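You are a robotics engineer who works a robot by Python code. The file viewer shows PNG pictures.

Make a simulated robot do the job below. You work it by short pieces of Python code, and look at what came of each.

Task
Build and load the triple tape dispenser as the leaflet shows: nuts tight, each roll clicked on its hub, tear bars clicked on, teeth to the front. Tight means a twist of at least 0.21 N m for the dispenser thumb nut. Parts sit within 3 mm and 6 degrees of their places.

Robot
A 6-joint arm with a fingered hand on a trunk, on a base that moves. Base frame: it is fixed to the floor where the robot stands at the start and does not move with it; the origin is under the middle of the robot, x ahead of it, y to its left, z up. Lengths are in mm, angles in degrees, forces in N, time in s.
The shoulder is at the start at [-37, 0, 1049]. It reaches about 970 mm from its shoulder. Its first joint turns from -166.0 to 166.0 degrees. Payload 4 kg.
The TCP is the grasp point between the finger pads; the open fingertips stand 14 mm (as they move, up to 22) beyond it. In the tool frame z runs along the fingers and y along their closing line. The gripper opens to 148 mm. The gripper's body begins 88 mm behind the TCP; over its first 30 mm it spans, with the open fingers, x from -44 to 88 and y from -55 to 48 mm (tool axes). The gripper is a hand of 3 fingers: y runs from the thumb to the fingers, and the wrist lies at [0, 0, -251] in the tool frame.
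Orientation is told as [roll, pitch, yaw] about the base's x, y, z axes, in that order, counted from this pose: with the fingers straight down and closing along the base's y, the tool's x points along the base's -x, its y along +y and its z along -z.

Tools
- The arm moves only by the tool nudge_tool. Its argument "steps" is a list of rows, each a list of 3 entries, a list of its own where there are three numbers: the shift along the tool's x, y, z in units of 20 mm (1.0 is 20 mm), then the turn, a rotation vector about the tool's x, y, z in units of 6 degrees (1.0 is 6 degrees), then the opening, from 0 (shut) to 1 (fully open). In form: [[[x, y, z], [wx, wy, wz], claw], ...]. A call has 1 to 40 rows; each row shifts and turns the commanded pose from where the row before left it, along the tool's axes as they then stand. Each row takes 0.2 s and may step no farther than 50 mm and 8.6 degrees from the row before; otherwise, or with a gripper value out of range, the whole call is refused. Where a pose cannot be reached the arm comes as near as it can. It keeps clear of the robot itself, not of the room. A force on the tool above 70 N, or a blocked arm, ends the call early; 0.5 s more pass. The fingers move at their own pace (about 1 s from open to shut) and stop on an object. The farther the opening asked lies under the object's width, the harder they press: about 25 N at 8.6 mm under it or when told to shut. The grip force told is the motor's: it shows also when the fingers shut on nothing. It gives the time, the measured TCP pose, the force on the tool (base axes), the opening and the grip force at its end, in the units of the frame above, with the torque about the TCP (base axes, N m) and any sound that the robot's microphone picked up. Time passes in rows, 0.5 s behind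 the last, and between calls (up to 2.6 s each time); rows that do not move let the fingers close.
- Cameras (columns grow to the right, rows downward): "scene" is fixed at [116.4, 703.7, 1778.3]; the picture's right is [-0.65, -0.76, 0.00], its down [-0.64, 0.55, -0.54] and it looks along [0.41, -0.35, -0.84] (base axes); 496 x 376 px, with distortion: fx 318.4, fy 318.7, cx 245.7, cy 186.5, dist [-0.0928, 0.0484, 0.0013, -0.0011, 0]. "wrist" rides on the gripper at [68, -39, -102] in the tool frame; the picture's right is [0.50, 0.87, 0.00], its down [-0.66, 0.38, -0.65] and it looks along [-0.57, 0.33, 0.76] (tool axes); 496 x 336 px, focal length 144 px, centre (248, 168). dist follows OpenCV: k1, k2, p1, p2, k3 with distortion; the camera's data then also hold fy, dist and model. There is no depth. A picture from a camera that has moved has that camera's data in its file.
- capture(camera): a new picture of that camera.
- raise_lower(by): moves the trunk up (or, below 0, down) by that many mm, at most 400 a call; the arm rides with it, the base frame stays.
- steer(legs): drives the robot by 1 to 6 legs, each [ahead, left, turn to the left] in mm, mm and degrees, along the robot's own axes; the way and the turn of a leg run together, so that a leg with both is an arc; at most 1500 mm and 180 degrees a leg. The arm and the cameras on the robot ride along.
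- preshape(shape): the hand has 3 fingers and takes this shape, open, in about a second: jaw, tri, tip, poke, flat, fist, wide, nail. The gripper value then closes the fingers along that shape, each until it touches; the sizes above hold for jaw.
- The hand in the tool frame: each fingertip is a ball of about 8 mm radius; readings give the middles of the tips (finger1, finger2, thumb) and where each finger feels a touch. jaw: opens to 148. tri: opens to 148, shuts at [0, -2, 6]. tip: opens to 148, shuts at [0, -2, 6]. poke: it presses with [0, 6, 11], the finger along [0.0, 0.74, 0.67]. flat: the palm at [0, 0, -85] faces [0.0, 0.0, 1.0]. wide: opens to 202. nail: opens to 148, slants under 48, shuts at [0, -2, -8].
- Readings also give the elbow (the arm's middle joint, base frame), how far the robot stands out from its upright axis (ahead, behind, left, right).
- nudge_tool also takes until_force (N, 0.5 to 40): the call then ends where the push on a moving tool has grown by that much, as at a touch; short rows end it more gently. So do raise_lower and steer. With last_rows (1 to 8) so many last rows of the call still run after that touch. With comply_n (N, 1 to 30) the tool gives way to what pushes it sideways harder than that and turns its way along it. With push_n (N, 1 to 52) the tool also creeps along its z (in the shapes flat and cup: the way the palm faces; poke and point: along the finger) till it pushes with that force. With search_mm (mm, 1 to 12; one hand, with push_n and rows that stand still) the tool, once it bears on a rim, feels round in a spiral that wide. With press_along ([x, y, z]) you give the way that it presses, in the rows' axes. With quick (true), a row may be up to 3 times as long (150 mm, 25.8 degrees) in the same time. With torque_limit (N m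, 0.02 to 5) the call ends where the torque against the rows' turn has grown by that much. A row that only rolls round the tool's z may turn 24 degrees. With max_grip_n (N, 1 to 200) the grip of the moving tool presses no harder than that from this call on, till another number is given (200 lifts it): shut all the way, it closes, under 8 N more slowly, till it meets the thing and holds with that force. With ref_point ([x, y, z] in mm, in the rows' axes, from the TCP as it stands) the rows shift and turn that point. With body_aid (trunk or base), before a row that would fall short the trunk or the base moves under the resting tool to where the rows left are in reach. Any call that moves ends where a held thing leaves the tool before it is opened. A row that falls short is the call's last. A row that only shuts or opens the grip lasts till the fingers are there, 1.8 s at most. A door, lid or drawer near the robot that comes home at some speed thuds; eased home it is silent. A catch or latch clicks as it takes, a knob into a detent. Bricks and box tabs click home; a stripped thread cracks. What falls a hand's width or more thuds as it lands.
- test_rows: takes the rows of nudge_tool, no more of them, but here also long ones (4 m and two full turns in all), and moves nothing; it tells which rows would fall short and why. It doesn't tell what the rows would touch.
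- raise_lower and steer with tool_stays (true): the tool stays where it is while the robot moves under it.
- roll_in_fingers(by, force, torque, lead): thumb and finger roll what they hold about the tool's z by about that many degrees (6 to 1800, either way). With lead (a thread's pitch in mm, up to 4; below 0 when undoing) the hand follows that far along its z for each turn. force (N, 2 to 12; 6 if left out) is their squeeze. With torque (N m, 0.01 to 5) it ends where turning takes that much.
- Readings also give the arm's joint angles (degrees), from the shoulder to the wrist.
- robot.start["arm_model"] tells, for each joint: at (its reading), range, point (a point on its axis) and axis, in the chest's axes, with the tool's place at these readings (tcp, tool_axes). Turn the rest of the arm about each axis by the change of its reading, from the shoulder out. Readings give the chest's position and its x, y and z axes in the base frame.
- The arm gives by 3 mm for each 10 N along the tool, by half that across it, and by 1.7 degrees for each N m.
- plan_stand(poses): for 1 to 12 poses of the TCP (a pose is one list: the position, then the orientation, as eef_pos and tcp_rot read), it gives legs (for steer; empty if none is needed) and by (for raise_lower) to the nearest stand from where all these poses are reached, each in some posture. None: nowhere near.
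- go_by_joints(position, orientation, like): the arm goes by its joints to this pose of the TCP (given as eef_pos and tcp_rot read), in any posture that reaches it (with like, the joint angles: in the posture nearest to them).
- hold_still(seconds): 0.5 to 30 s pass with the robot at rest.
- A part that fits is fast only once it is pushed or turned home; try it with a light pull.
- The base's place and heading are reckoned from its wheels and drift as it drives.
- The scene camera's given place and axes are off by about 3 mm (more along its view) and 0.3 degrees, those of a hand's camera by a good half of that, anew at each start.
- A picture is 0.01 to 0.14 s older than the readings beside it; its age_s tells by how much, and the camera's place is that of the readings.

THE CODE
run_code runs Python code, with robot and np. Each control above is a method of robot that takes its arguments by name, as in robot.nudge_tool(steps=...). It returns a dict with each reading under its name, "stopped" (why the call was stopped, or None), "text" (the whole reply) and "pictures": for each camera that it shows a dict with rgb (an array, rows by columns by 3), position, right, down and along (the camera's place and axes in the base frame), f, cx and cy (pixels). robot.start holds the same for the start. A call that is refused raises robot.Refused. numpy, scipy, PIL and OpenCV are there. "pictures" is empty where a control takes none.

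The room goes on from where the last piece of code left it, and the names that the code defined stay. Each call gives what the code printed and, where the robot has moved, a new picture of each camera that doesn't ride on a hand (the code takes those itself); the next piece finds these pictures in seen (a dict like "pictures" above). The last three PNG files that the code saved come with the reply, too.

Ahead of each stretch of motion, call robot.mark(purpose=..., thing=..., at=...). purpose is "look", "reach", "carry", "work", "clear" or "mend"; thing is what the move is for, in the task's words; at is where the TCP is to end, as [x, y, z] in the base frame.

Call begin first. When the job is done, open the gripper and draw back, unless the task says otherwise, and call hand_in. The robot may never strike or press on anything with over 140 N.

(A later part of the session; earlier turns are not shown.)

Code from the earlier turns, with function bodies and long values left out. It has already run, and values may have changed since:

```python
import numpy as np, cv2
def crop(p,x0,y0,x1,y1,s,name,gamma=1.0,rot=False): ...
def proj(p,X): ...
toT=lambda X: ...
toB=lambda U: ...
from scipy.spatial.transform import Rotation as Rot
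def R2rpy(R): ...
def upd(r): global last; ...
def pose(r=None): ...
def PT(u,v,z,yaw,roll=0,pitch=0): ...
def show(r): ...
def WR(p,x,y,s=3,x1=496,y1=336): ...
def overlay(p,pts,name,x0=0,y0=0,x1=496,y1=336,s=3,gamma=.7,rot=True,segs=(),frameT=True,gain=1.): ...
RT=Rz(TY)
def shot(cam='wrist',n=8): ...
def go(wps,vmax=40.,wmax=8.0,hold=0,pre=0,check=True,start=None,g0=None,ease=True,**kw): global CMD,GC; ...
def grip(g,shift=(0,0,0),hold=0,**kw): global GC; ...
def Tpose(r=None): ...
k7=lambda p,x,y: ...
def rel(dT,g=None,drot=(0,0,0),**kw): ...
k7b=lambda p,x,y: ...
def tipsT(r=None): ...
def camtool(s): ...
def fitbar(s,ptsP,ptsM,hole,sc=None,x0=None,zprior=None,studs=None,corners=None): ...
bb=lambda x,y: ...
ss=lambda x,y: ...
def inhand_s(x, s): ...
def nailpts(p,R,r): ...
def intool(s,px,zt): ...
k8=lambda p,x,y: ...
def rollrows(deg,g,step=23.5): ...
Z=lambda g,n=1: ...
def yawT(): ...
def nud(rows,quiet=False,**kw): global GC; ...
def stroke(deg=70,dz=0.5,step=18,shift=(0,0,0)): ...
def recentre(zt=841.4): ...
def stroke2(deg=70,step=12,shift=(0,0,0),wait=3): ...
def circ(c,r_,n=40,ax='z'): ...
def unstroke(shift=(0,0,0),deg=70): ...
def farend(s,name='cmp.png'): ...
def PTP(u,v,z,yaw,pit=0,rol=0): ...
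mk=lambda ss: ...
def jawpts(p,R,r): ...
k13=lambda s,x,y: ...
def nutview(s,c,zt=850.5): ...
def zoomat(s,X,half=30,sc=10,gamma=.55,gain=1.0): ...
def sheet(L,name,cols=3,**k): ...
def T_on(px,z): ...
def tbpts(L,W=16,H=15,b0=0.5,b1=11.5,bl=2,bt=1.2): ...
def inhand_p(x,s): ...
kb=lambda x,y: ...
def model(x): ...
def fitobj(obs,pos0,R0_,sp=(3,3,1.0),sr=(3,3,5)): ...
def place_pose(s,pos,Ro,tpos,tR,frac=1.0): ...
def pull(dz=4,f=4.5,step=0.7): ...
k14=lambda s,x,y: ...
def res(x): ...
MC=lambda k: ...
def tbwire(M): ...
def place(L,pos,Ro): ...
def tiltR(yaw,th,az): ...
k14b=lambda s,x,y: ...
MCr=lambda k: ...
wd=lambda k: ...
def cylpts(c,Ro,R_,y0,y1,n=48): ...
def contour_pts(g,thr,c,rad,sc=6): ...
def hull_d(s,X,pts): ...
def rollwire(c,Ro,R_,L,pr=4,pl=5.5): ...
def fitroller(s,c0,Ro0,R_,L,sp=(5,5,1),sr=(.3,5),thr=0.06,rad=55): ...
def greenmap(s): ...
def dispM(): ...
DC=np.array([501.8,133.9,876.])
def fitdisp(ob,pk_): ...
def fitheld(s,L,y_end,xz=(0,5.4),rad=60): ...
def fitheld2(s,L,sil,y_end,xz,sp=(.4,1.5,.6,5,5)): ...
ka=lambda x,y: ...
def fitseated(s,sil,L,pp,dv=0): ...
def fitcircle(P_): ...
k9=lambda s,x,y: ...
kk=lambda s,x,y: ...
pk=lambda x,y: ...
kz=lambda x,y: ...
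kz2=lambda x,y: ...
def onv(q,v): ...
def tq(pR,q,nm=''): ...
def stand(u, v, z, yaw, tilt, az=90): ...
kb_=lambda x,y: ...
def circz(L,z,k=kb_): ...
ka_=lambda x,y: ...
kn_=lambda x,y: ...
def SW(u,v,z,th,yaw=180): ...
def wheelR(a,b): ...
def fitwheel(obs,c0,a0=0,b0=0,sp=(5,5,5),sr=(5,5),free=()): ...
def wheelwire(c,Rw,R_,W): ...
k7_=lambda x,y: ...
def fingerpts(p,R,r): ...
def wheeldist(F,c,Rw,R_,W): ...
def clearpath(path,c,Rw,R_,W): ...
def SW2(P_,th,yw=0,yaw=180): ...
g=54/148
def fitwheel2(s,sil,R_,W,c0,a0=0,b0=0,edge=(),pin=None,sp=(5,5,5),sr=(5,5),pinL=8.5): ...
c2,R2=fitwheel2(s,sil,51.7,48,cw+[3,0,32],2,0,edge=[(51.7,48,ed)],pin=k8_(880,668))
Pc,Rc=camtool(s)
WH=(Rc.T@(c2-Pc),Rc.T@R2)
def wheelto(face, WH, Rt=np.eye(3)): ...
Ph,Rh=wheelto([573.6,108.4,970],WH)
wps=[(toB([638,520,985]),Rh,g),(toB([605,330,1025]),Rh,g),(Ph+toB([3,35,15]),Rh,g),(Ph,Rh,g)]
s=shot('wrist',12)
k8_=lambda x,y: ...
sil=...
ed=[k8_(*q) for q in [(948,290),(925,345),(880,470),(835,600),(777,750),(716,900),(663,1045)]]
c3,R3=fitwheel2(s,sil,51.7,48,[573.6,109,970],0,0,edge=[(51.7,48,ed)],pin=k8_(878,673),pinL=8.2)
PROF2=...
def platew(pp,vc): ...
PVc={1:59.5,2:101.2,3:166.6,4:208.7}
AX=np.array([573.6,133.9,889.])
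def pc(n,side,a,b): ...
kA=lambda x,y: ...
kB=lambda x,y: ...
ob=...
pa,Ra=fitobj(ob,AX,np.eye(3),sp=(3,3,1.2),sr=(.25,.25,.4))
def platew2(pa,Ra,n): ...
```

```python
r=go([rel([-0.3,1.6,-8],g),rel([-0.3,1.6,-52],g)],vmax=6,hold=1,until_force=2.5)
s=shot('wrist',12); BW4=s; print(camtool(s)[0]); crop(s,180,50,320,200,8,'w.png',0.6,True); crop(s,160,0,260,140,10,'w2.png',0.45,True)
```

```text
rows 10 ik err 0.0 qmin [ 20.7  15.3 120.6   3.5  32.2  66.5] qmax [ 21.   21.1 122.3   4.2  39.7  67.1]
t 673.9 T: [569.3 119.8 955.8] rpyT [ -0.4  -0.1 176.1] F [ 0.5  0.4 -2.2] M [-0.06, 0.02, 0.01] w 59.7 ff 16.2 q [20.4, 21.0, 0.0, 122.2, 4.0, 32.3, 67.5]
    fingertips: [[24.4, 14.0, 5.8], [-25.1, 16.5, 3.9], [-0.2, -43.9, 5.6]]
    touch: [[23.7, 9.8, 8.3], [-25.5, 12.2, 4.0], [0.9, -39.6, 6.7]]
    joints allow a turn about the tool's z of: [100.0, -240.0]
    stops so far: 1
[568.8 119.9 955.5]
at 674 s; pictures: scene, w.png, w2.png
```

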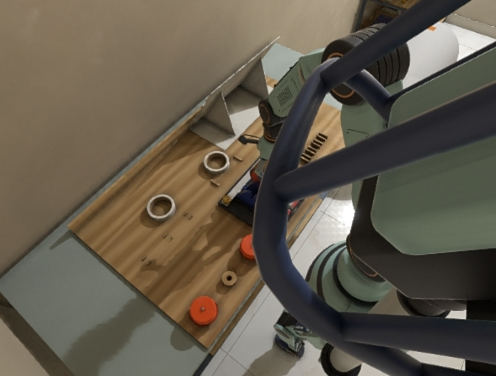

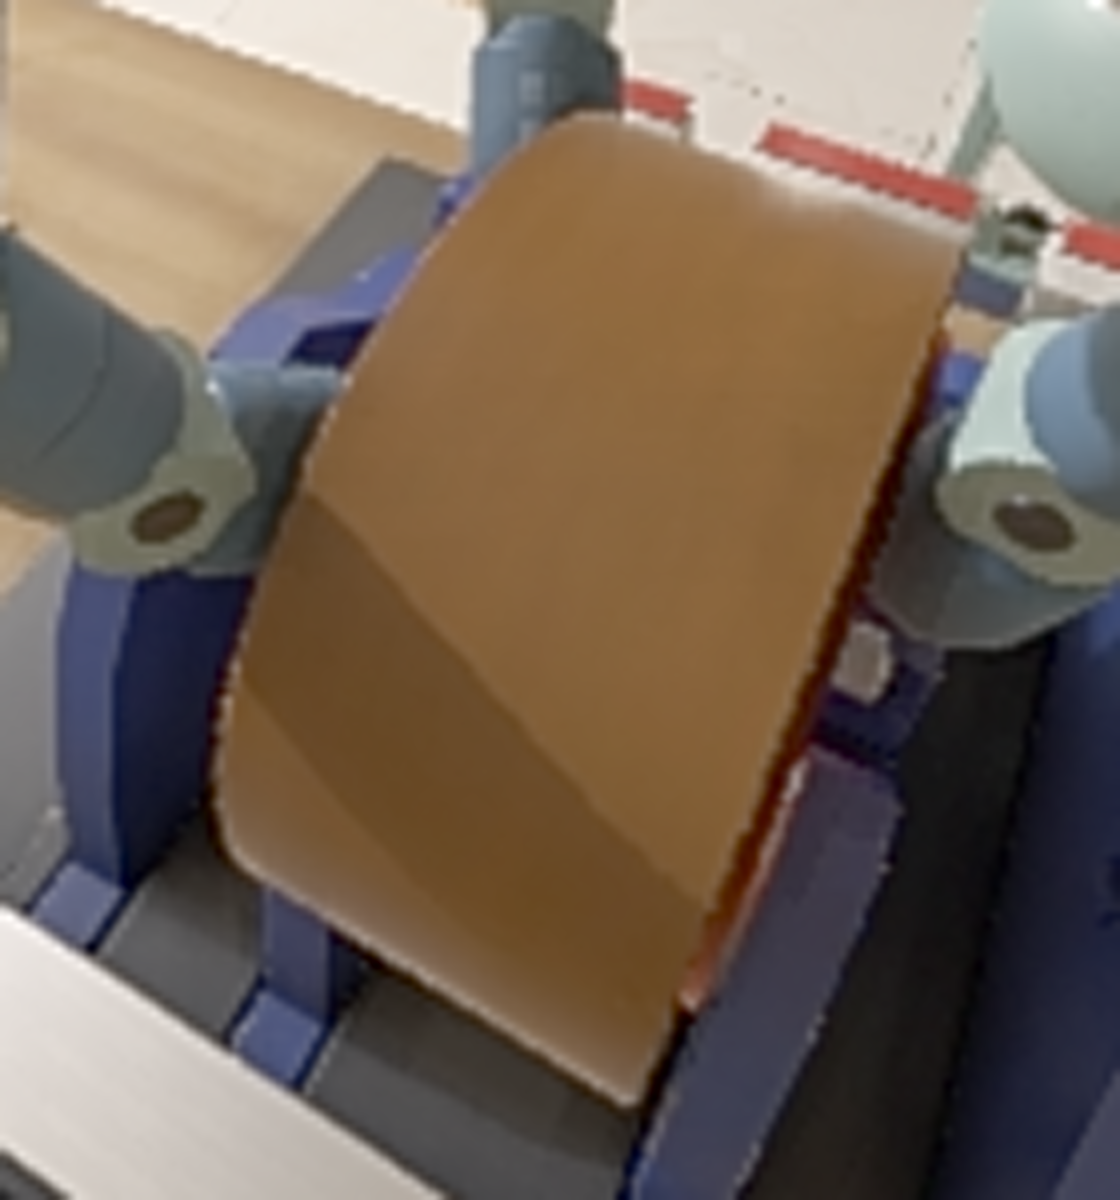

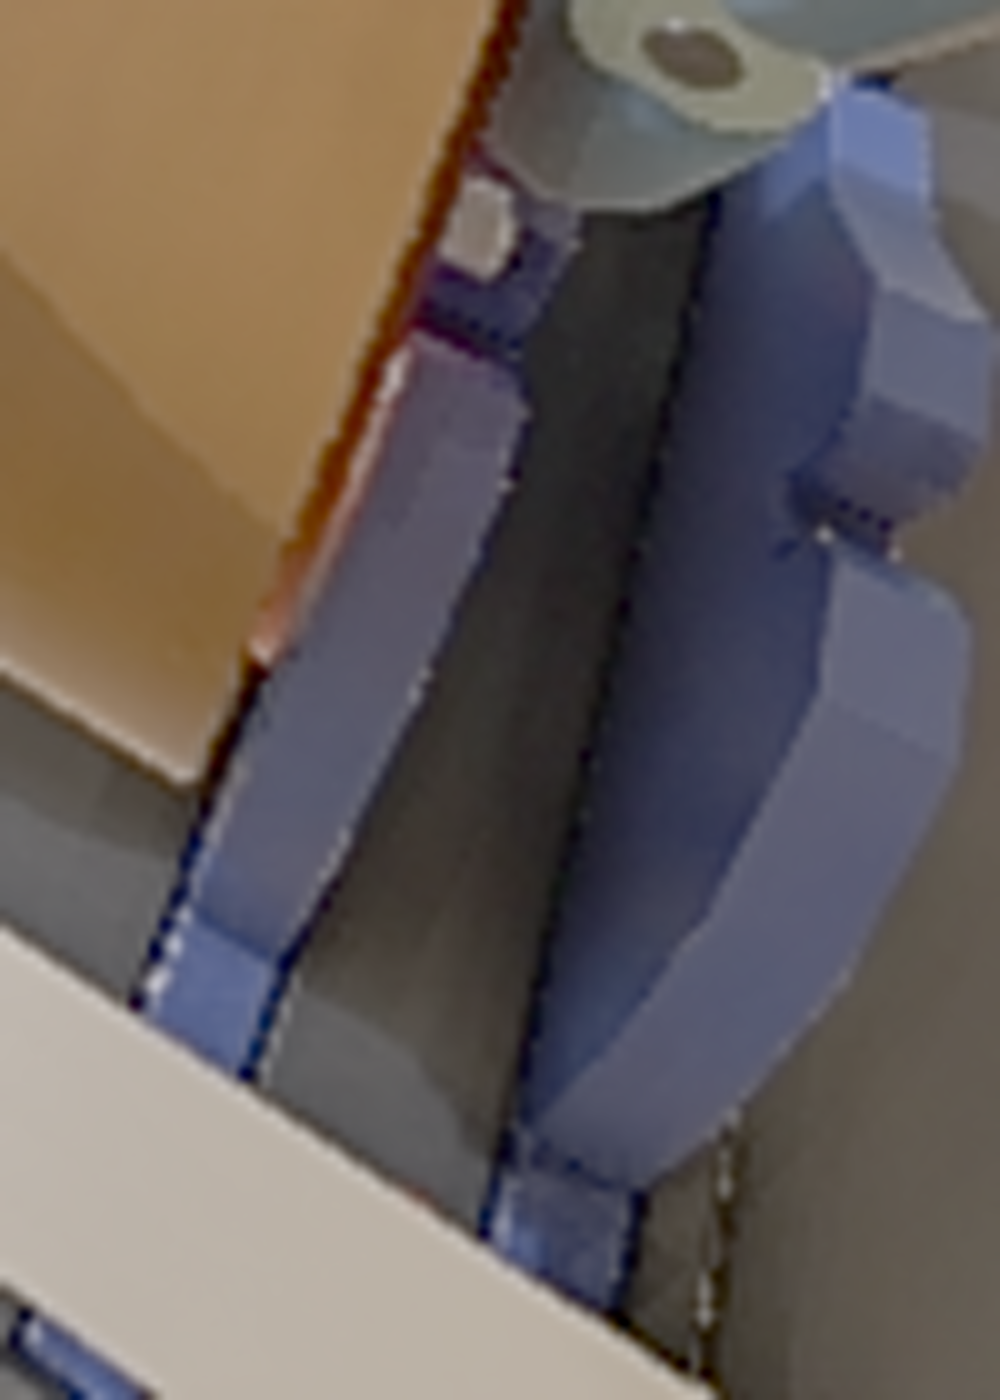

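```python
kA=lambda x,y:WR(s,x,y,10,260,140); k8_=lambda x,y:WR(s,x,y,8,320,200)
ob=[(pc(4,-1,-20,80),kA(875,285)),(pc(4,1,-20,80),kA(985,325)),(pc(4,-1,-8,80),kA(857,390)),(pc(4,1,-8,80),kA(975,440)),(pc(4,-1,9,80),kA(835,560)),(pc(4,1,9,80),kA(958,615)),(pc(4,-1,20,80),kA(820,690)),(pc(4,1,20,80),kA(950,765)),
(pc(3,-1,9,80),kA(412,345)),(pc(3,1,9,80),kA(525,400)),(pc(3,1,-8,80),kA(578,240))]
pa,Ra=fitobj(ob,AX+[0,1,0],np.eye(3),sp=(3,3,.7),sr=(.1,.1,.3))
for m,q in ob: print(m.round(0),(proj(s,toB(pa+Ra@m))[0]-q[1:]).round(1))
Pc,Rc=camtool(s)
sil=[k8_(*q) for q in [(600,113),(700,149),(962,242),(560,1066),(450,1003),(340,936),(240,868),(632,1107),(217,780),(235,665),(275,545),(328,415),(383,320),(448,230),(518,152),(570,115)]]
ed=[k8_(*q) for q in [(948,290),(925,345),(880,470),(835,600),(777,750),(716,900),(663,1045)]]
c3,R3=fitwheel2(s,sil,51.7,48,[573.6,109,920],0,0,edge=[(51.7,48,ed)],pin=k8_(880,670),pinL=8.2)
print('wheel centre rel',c3+R3[:,1]*25-pa)
overlay(s,[],'w.png',160,0,330,150,8,0.5,segs=sum([platew2(pa,Ra,n) for n in (1,2,3,4)],[])+wheelwire(c3,R3,51.7,48)[3:])
```

```text
pos [572.  134.4 886.7] rpy [-0.1 -0.  -0.1] sd [0.3 0.2 0.4 0.1 0.1 0.2] rms 0.67
[-20.  69.  17.] [0.1 0.7]
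[-20.  81.  17.] [-1.1 -0.6]
[-8. 69. 17.] [-0.1  0.5]
[-8. 81. 17.] [-1.  -0.4]
[ 9. 69. 17.] [0.3 0.3]
[ 9. 81. 17.] [-0.9 -0.9]
[20. 69. 17.] [0.8 0.9]
[20. 81. 17.] [-0.5  1. ]
[ 9. 27. 17.] [ 0.6 -0.1]
[ 9. 39. 17.] [ 0.5 -0.2]
[-8. 39. 17.] [ 1.3 -1.1]
face [573.3 109.2 919.2] yaw -0.3 slope 0.4 sd [0.1 0.2 0.2 0.1 0.2] rms 0.41 | in tool [ 5.2 10.6 36.2] [-3.5 -0. ]
wheel centre rel [ 1.4 -0.2 32.7]
at 674 s; pictures: w.png
```

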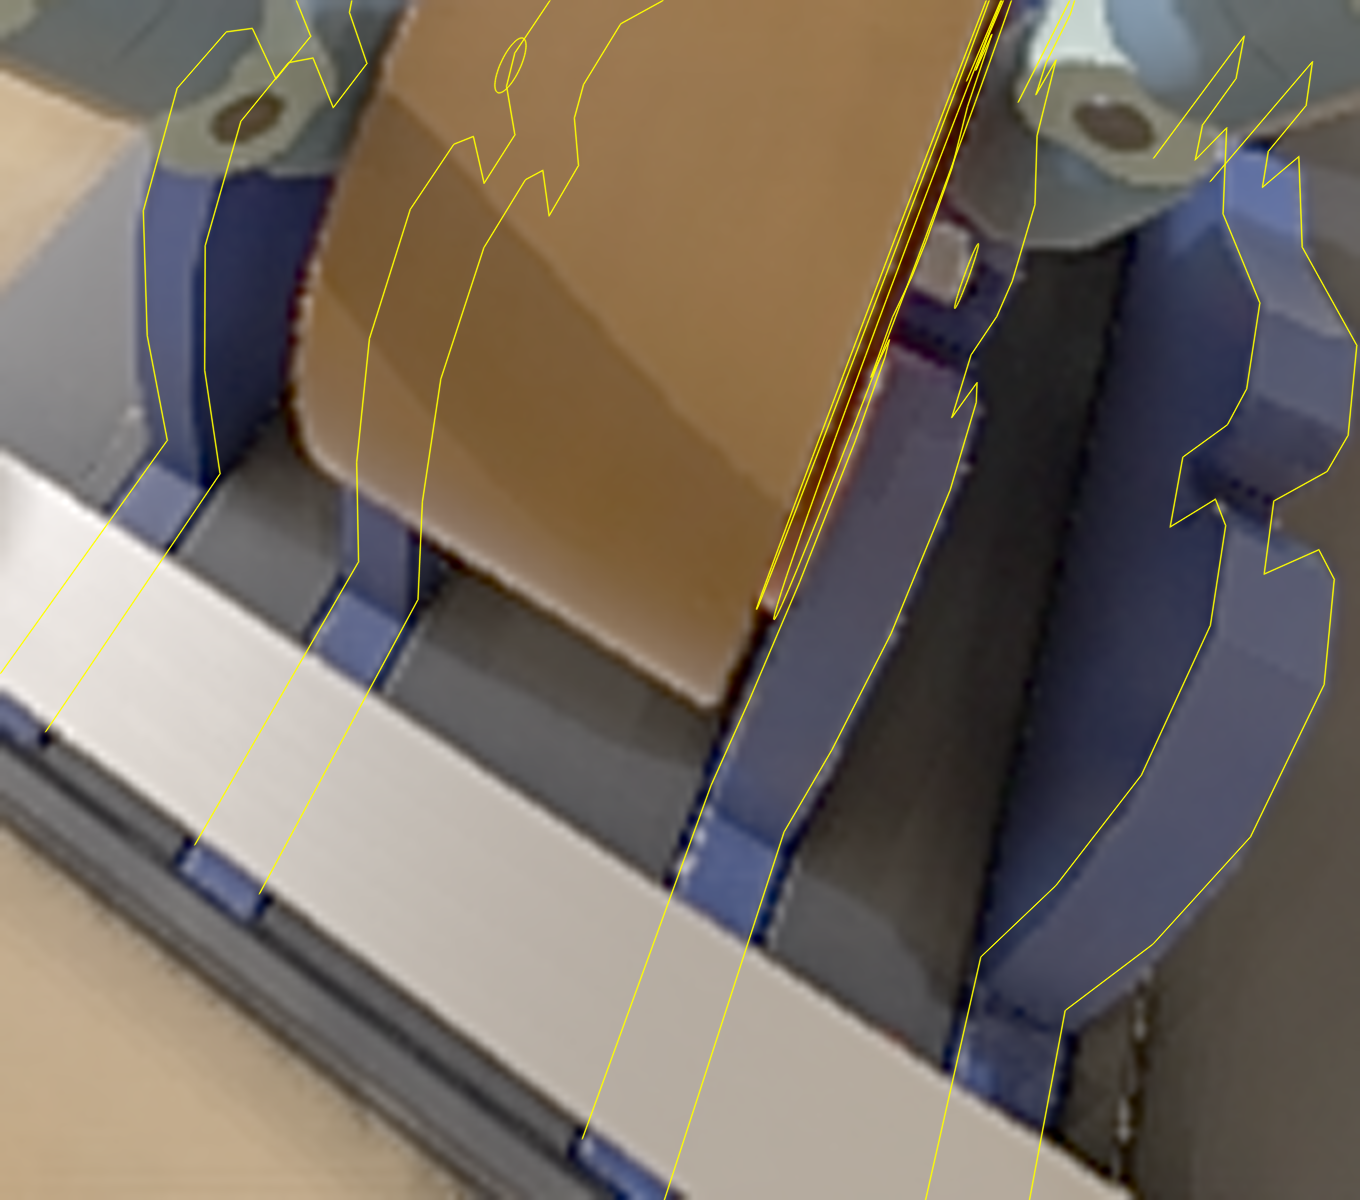

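```python
r=go([rel([-0.7,0.1,-8],g),rel([-0.7,0.1,-36],g)],vmax=4,until_force=3.5)
s=shot('wrist',12); BW5=s; print(camtool(s)[0]); crop(s,160,30,320,200,7,'w.png',0.5,True)
```

```text
rows 11 ik err 0.0 qmin [ 20.5  21.1 122.4   4.1  26.9  66.7] qmax [ 20.6  25.6 123.    4.7  31.9  67.3]
t 675.8 T: [569.9 119.5 937.6] rpyT [ -0.4  -0.1 176.2] F [ 1.  -0.1 -1.3] M [0.0, 0.01, 0.01] w 60.0 ff 16.5 q [20.4, 23.2, 0.0, 122.7, 4.3, 29.7, 67.1]
    fingertips: [[24.4, 14.0, 5.8], [-25.1, 16.5, 3.9], [-0.2, -43.9, 5.6]]
    touch: [[24.3, 9.2, 8.8], [-25.4, 11.7, 4.1], [0.4, -39.5, 6.2]]
    joints allow a turn about the tool's z of: [100.0, -240.0]
    stops so far: 1
    stopped in row 7: the force on the tool changed by as much as was asked; the commanded pose now lies on the row's line, as far along as the tool got
[568.4 120.2 938.6]
at 676 s; pictures: scene, w.png
```

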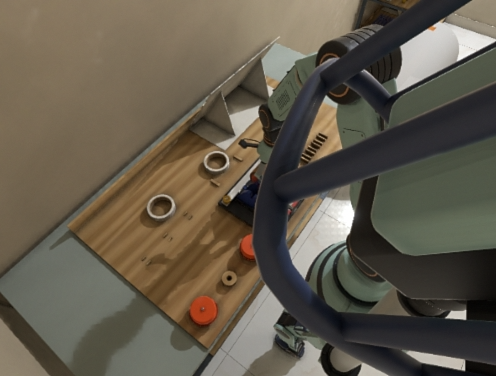

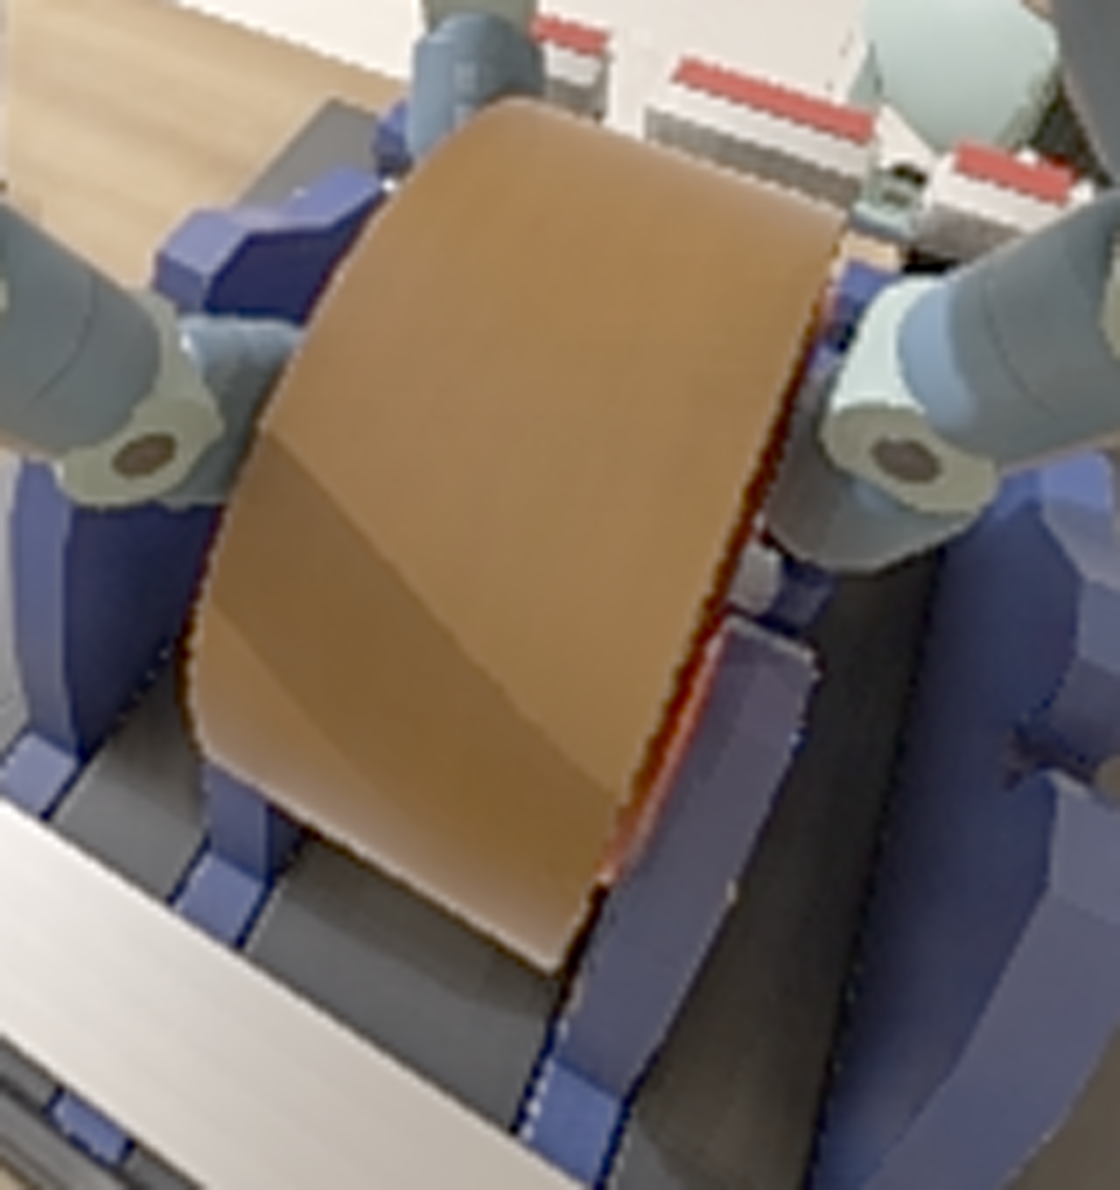

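```python
r=upd(robot.hold_still(seconds=1.0)); show(r)
s=shot('wrist',16); BW5=s; crop(s,190,85,240,135,22,'w.png',0.45,True)
```

```text
t 676.9 T: [569.9 119.5 937.7] rpyT [ -0.4  -0.1 176.2] F [-0.2  0.1 -1. ] M [-0.04, 0.02, -0.04] w 60.5 ff 18.8 q [20.4, 23.2, 0.0, 122.7, 4.3, 29.7, 67.1]
    mean force: [0.14, -0.1, -2.21]
    fingertips: [[23.2, 13.8, 4.0], [-25.1, 16.5, 3.9], [-0.2, -43.9, 5.6]]
    touch: [[24.2, 10.5, 8.6], [-24.4, 11.2, 3.7], [-0.3, -38.2, 6.1]]
    stops so far: 1
at 677 s; pictures: scene, w.png
```

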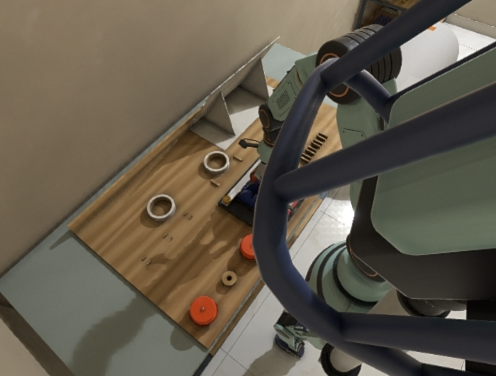

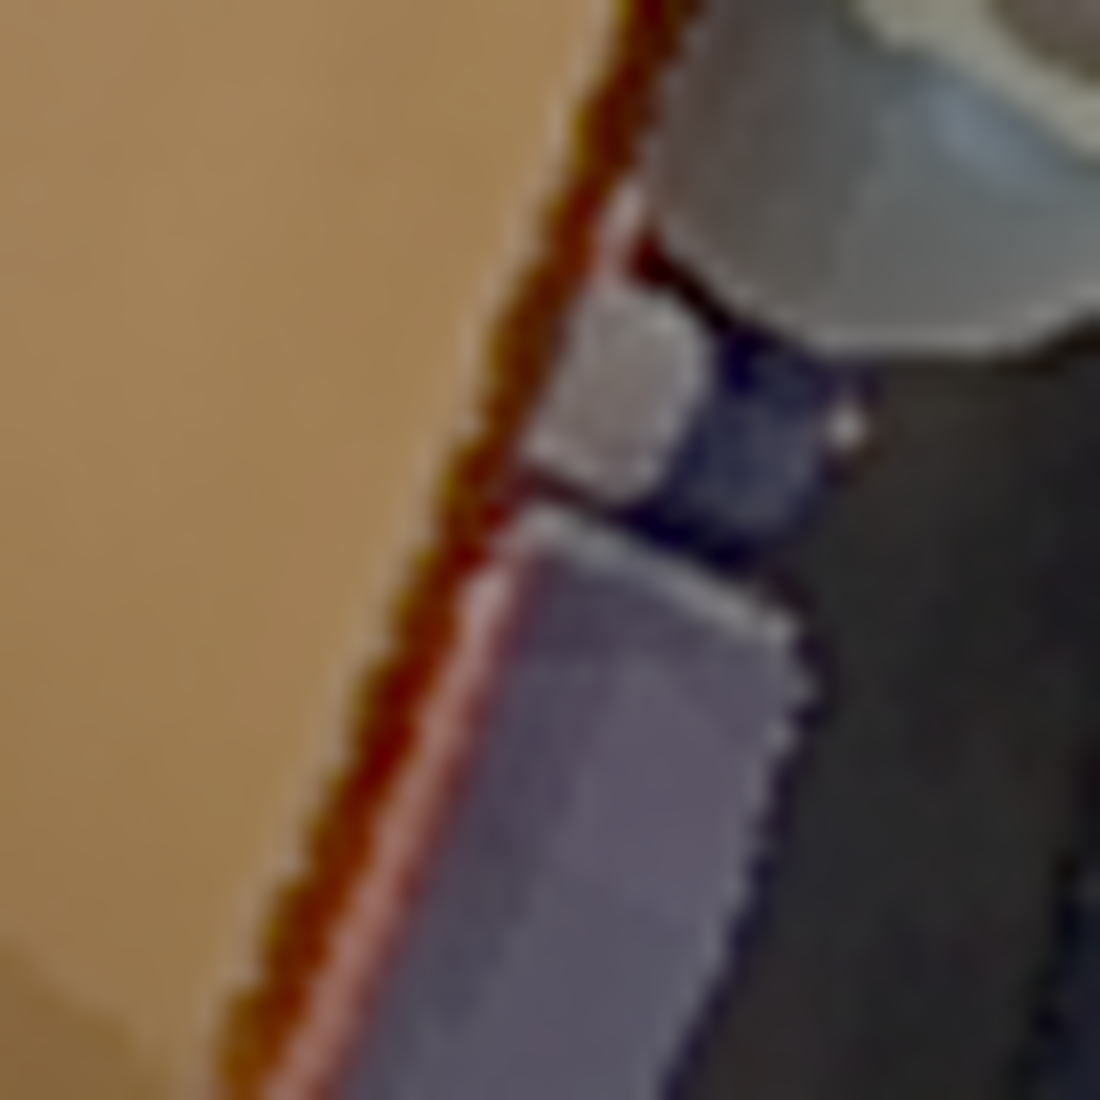

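```python
p,R=pose(); d_=(R.T@np.array([0,0,-1.0])/20).tolist()
r=nud([[d_,[0,0,0],g]]*3+[[[0,0,0],[0,0,0],g]]*3)
s=shot('wrist',16); BW6=s; crop(s,190,85,240,135,22,'w.png',0.45,True)
```

```text
t 678.2 T: [568.7 120.4 935.4] rpyT [ -0.4   0.  176.2] F [ 2.2  0.4 -1. ] M [-0.04, -0.07, 0.04] w 60.6 ff 18.5 q [20.4, 23.4, 0.0, 122.9, 4.4, 29.0, 66.9]
    mean force: [2.23, 0.99, -0.97]
    fingertips: [[24.9, 13.7, 3.6], [-23.9, 17.5, 3.6], [-0.2, -43.9, 5.6]]
    touch: [[25.0, 9.1, 9.2], [-24.8, 11.6, 3.9], [-0.6, -40.2, 6.2]]
    joints allow a turn about the tool's z of: [100.0, -240.0]
    stops so far: 1
at 678 s; pictures: scene, w.png
```

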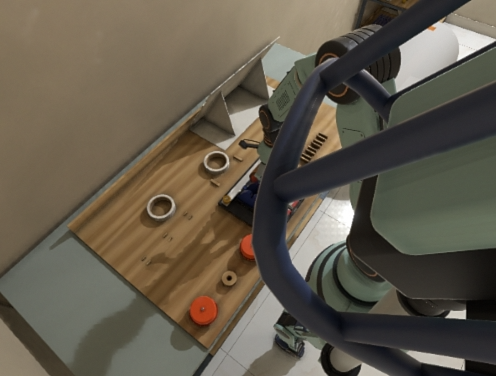

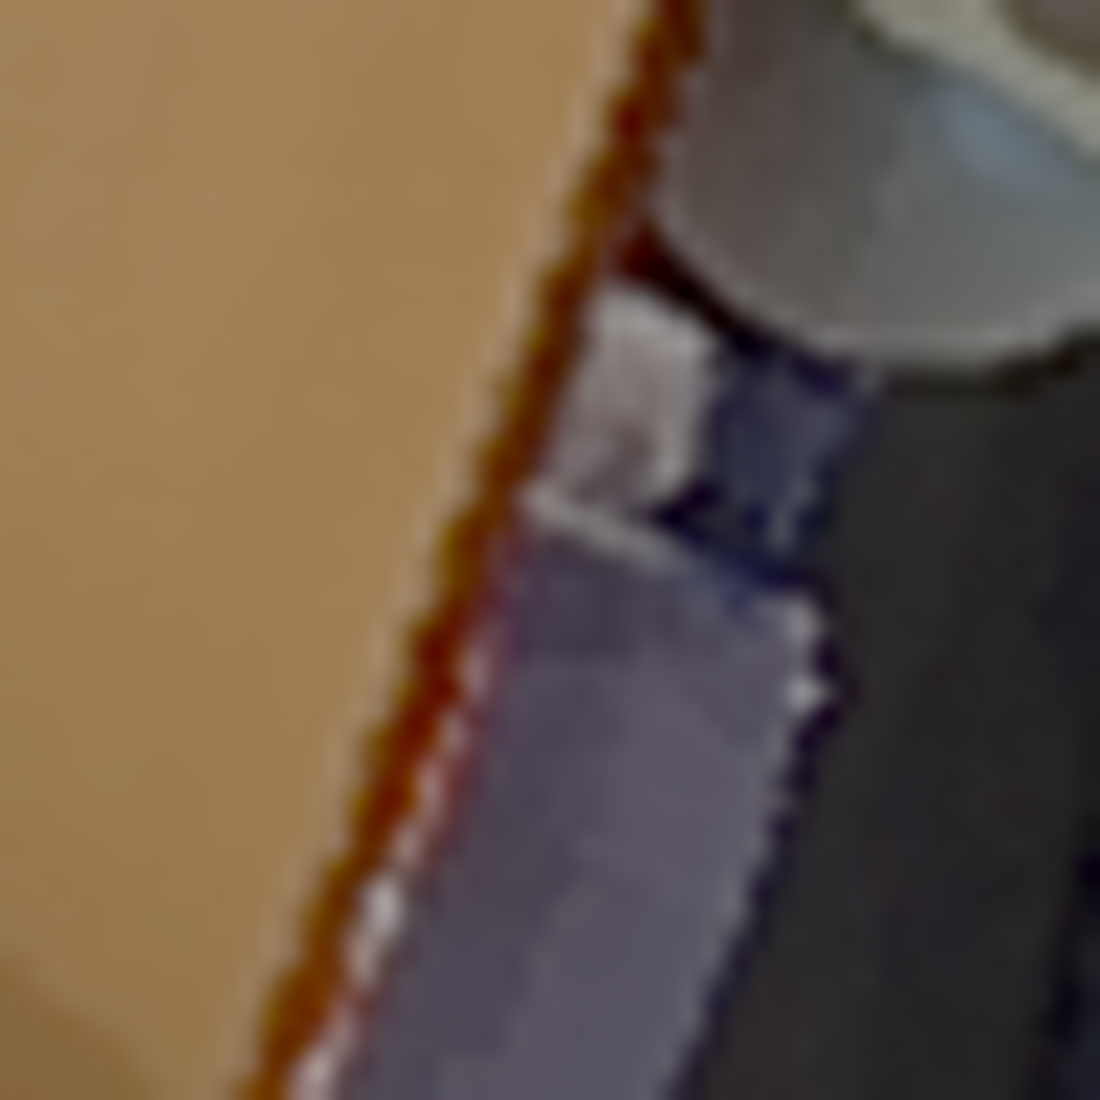

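```python
r=go([rel([1.5,0.6,-1],g),rel([1.6,0.6,-16],g)],vmax=3,until_force=4)
s=shot('wrist',12); BW7=s; print(camtool(s)[0]); crop(s,160,30,320,200,7,'w.png',0.5,True)
```

```text
rows 7 ik err 0.0 qmin [ 20.3  23.6 122.8   4.5  26.8  66.8] qmax [ 20.3  25.7 122.9   4.8  29.   67. ]
t 680.0 T: [569.4 120.8 925.9] rpyT [ -0.3  -0.3 176.4] F [ 0.2 -1.1 -2.5] M [-0.07, 0.04, 0.07] w 59.7 ff 17.6 q [20.1, 24.8, 0.0, 122.7, 4.3, 28.0, 67.2]
    fingertips: [[23.4, 13.9, 3.9], [-25.5, 17.5, 4.7], [-0.2, -43.9, 5.6]]
    touch: [[24.4, 9.4, 9.1], [-25.2, 12.4, 4.3], [-0.8, -38.6, 6.3]]
    joints allow a turn about the tool's z of: [100.0, -240.0]
    stops so far: 1
    stopped in row 6: the force on the tool changed by as much as was asked; the commanded pose now lies on the row's line, as far along as the tool got
[570.  120.7 925.2]
at 680 s; pictures: scene, w.png
```

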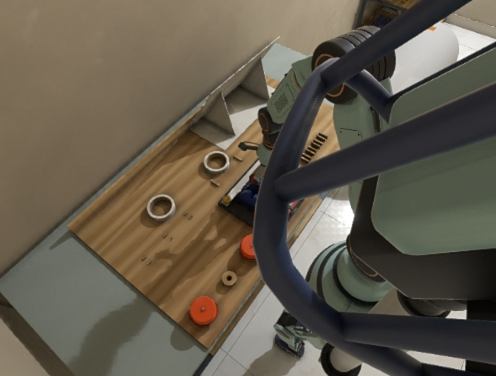

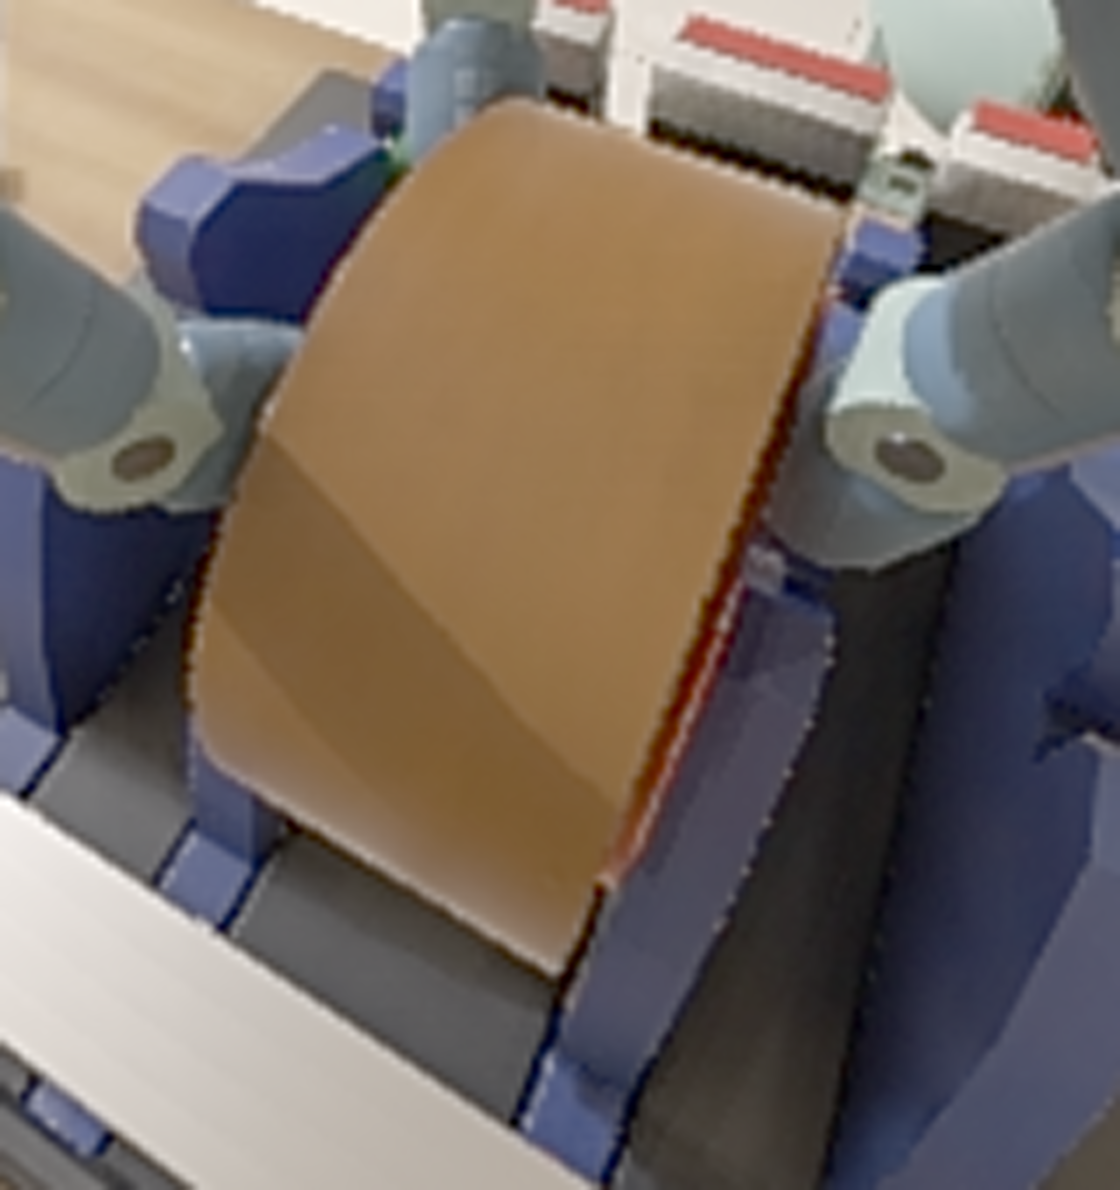

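```python
robot.mark(purpose="clear",thing="brown roll on its hub",at=toB([570,121,985]).tolist())
r=nud([[[0,0,0],[0,0,0],w/148] for w in (66,74,82)]+[[[0,0,0],[0,0,0],84/148]])
s=shot('wrist',12); BW8=s; print(camtool(s)[0]); crop(s,160,30,320,200,7,'w.png',0.5,True)
```

```text
t 681.7 T: [569.4 121.  926. ] rpyT [ -0.6  -0.2 176.4] F [-0.1 -0.2 -0.3] M [-0.01, -0.06, -0.03] w 83.1 ff 0.2 q [20.2, 24.8, 0.0, 122.7, 4.6, 28.0, 67.0]
    mean force: [-0.06, -0.52, -0.63]
    fingertips: [[43.3, 23.8, 6.1], [-42.7, 24.9, 5.8], [-0.6, -49.6, 5.8]]
    joints allow a turn about the tool's z of: [100.0, -240.0]
    stops so far: 1
[570.2 120.7 925.8]
at 682 s; pictures: scene, w.png
```

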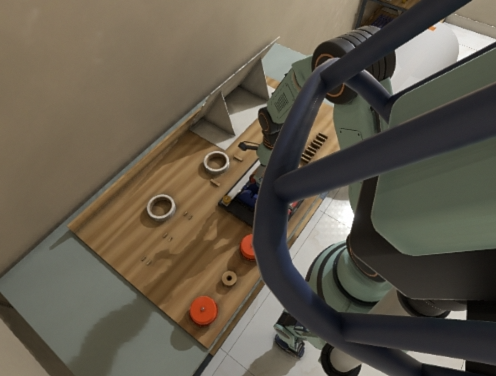

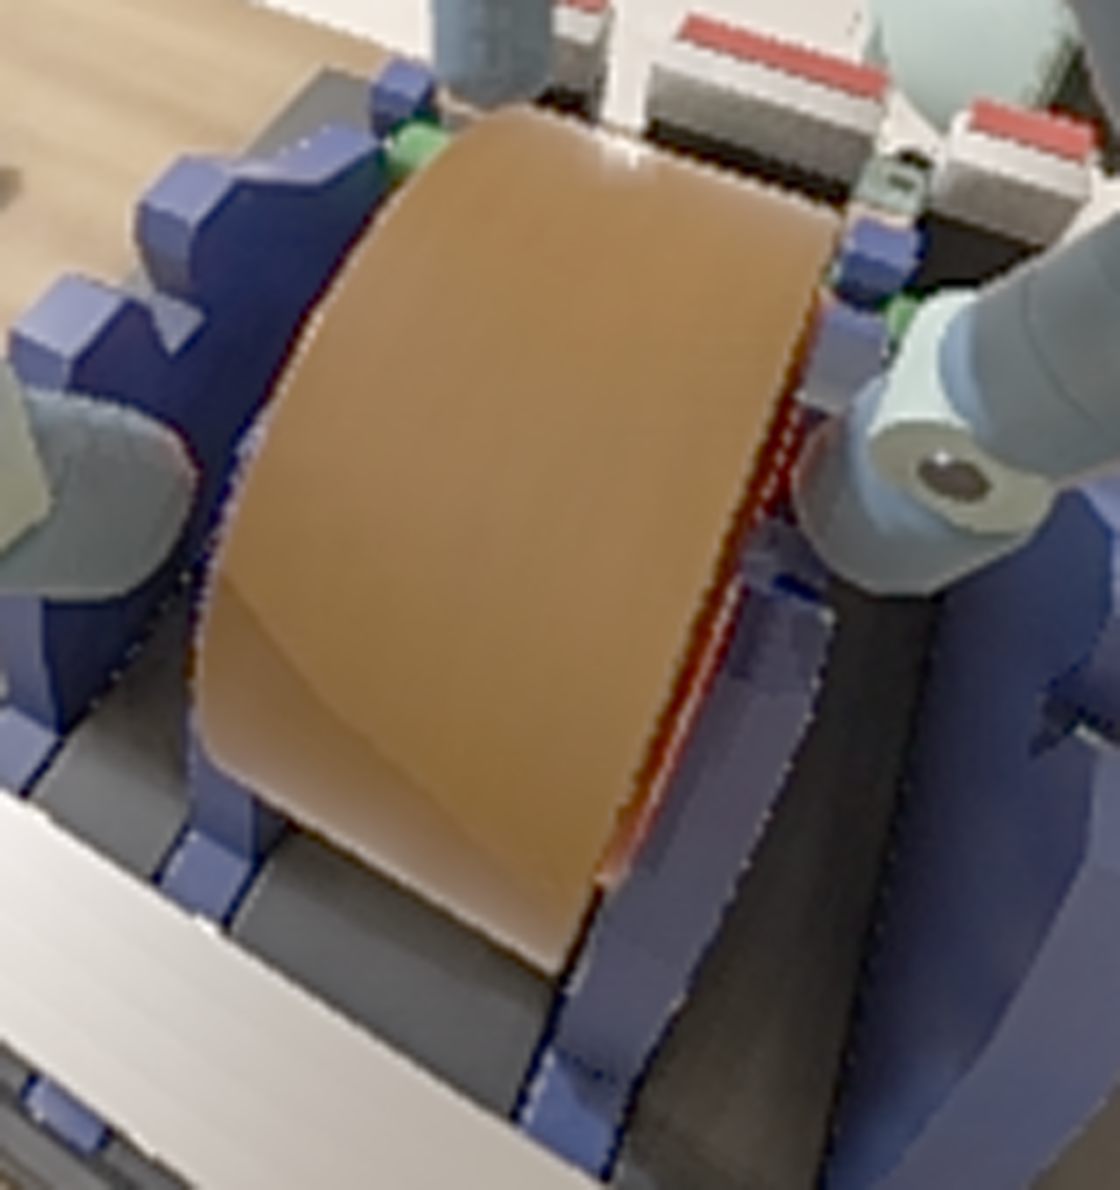

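```python
k7b_=lambda x,y:WR(s,x,y,7,320,200)
sil=[k7b_(*q) for q in [(530,108),(680,158),(760,186),(838,214),(480,935),(390,882),(300,828),(215,770),(553,975),(195,690),(208,580),(245,465),(290,365),(340,278),(400,195),(460,132),(495,108)]]
ed=[k7b_(*q) for q in [(825,260),(806,320),(766,440),(722,560),(672,700),(628,810),(580,920)]]
cB,RB=fitwheel2(s,sil,51.7,48,[573.6,109,889],0,0,edge=[(51.7,48,ed)])
for v_ in (65.5,66.3): print([onv(k7b_(*q),v_).round(1) for q in [(203,318),(172,353),(222,165),(195,205),(105,290),(70,322)]])
```

```text
face [575.4 110.4 889.3] yaw 0.1 slope 0.5 sd [0.1 0.2 0.2 0.2 0.3] rms 0.4 | in tool [ 6.  10.2 36.4] [-3.9 -0. ]
[array([571. ,  65.5, 884.7]), array([579.2,  65.5, 885. ]), array([557.3,  65.5, 910. ]), array([565. ,  65.5, 908. ]), array([585.3,  65.5, 909.7]), array([592.3,  65.5, 910.4])]
[array([571.6,  66.3, 886. ]), array([579.8,  66.3, 886.3]), array([558. ,  66.3, 911.1]), array([565.6,  66.3, 909. ]), array([585.8,  66.3, 910.7]), array([592.7,  66.3, 911.5])]
at 682 s; pictures: none, as the robot has not moved
```

```python
robot.mark(purpose="reach",thing="white tape roll",at=toB([824,397.5,827]).tolist())
g=112/148
wps=[rel([0,1,25],90/148),PT(578,135,975,178)+(100/148,),PT(700,270,965,180)+(g,),PT(812,388,895,180)+(g,),PT(823,397,868,180)+(g,)]
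r=go(wps,vmax=36,hold=1)
s=shot('wrist',16); WA1=s; print(camtool(s)[0]); crop(s,185,85,305,200,10,'w.png',0.9,True)
```

```text
rows 14 ik err 0.0 qmin [-13.2  18.6  66.1  -1.5  30.8  66.8] qmax [ 20.4  56.9 122.5   4.5  52.1 101.5]
t 684.9 T: [823.  398.2 868.3] rpyT [   0.4    0.1 -180. ] F [ 0.2  0.5 -0.5] M [-0.02, 0.01, -0.02] w 110.6 ff 0.1 q [-13.5, 57.1, 0.0, 65.6, -2.0, 52.4, 102.1]
    fingertips: [[55.0, 32.5, 5.4], [-54.8, 32.3, 6.1], [0.6, -64.1, 5.9]]
    joints allow a turn about the tool's z of: [70.0, -270.0]
    stops so far: 1
[823.8 399.1 867.4]
at 685 s; pictures: scene, w.png
```

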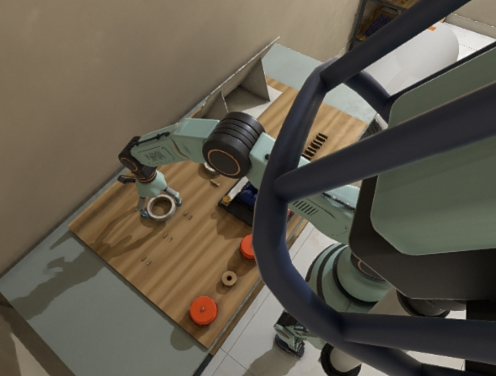

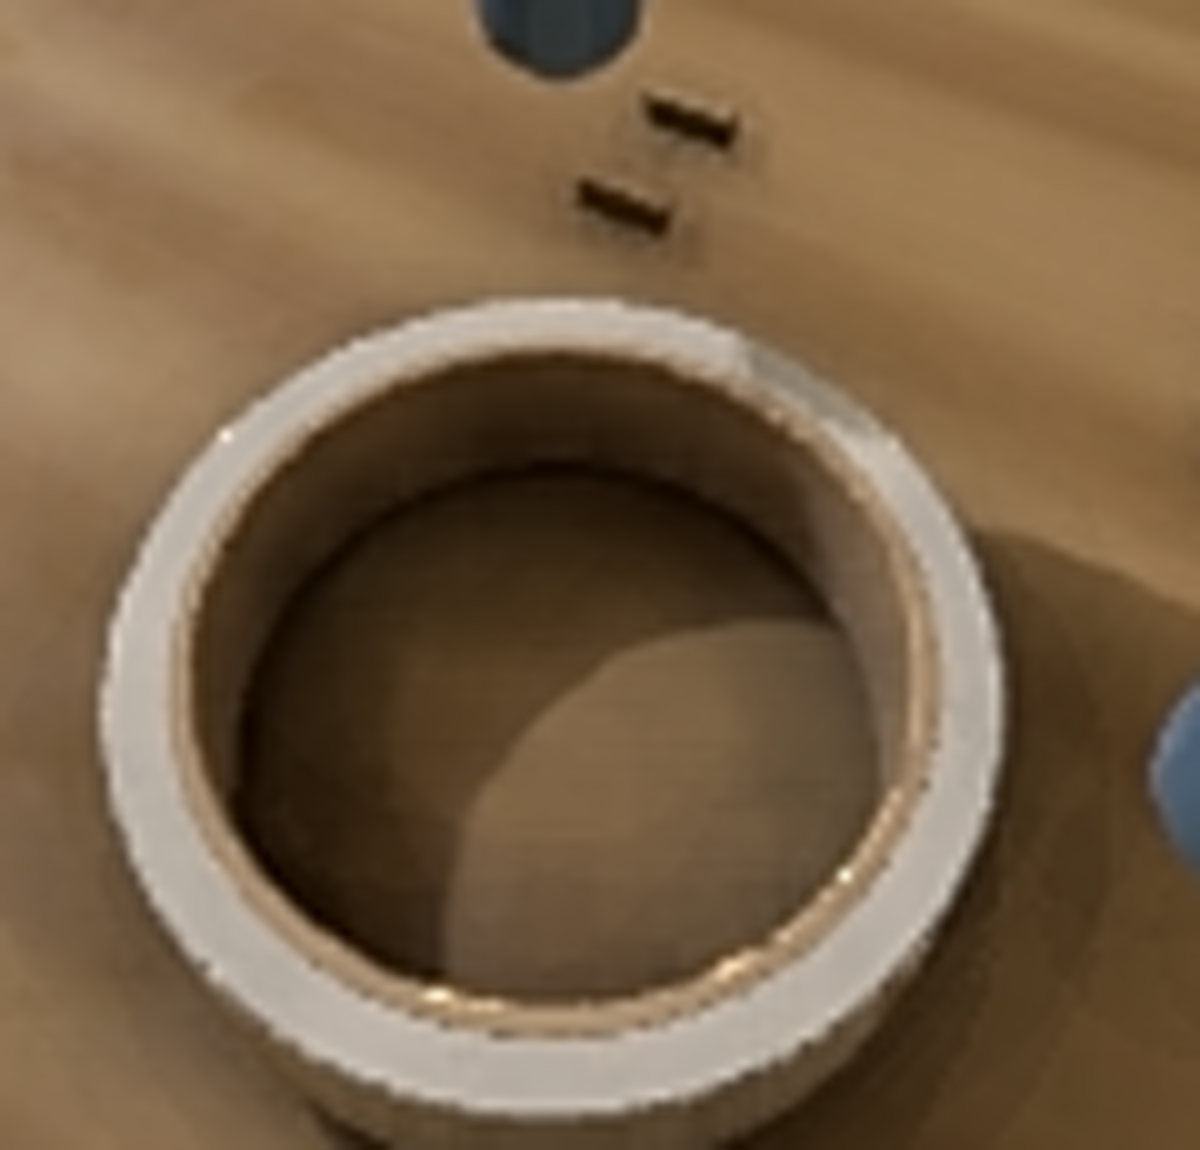

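```python
kb_=lambda x,y:WR(s,x,y,10,305,200)
outer=[(560,296),(400,322),(260,402),(150,540),(99,720),(135,870),(240,1005),(400,1093),(550,1116),(720,1085),(870,1000),(970,860),(1005,710),(975,570),(880,430),(730,335)]
inner=[(560,351),(420,378),(290,460),(210,580),(193,700),(230,830),(340,945),(550,1005),(720,965),(840,870),(908,720),(890,590),(800,445),(690,378)]
for z in (831,833,835): print(z,circz(outer,z,kb_),circz(inner,z,kb_))
```

```text
831 (array([825.1, 399.4]), np.float64(47.01500636088143), np.float64(0.5947764594378739)) (array([825.2, 399.2]), np.float64(37.84298590649687), np.float64(0.6385607360323817))
833 (array([826., 400.]), np.float64(46.33364086012189), np.float64(0.5861566550127932)) (array([826.1, 399.8]), np.float64(37.29454601381843), np.float64(0.6293063874836662))
835 (array([827. , 400.6]), np.float64(45.65227535935967), np.float64(0.5775368505843659)) (array([827.1, 400.4]), np.float64(36.74610612114248), np.float64(0.6200520389377147))
at 685 s; pictures: none, as the robot has not moved
```

```python
r=go([rel([1.7,0.6,-15],g),rel([1.7,0.6,-40.8],108/148)],vmax=12,hold=1,until_force=4)
if not r['stopped']:
    g=76/148
    r=grip(g,hold=3,max_grip_n=30)
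s=shot('wrist',12); WA2=s; print(camtool(s)[0]); crop(s,175,85,315,215,9,'w.png',0.9,True)
```

```text
rows 5 ik err 0.0 qmin [-13.5  57.6  64.1  -2.1  49.5 102.1] qmax [-13.4  61.4  65.6  -2.   51.8 102.2]
t 687.0 T: [825.2 398.6 826.8] rpyT [   0.4    0.1 -180. ] F [-0.4 -0.   0.4] M [-0.01, -0.01, 0.0] w 107.1 ff 0.1 q [-13.3, 61.5, 0.0, 63.7, -2.0, 49.7, 102.0]
    fingertips: [[53.7, 29.9, 6.0], [-54.3, 31.0, 6.3], [0.4, -62.1, 5.7]]
    joints allow a turn about the tool's z of: [70.0, -270.0]
    stops so far: 1
t 688.6 T: [825.2 398.5 826.7] rpyT [   0.4    0.2 -180. ] F [-0.2 -0.5 -0.1] M [-0.01, -0.04, 0.01] w 85.1 ff 24.8 q [-13.3, 61.5, 0.0, 63.8, -2.1, 49.6, 102.0]
    mean force: [0.15, -0.17, -0.2]
    fingertips: [[43.1, 22.5, 5.7], [-42.8, 23.9, 6.7], [-0.5, -52.5, 5.8]]
    touch: [[39.0, 20.9, 6.3], [-38.8, 21.1, 5.8], [0.2, -47.6, 5.9]]
    joints allow a turn about the tool's z of: [70.0, -270.0]
    stops so far: 1
[825.4 397.  827.7]
at 689 s; pictures: scene, w.png
```

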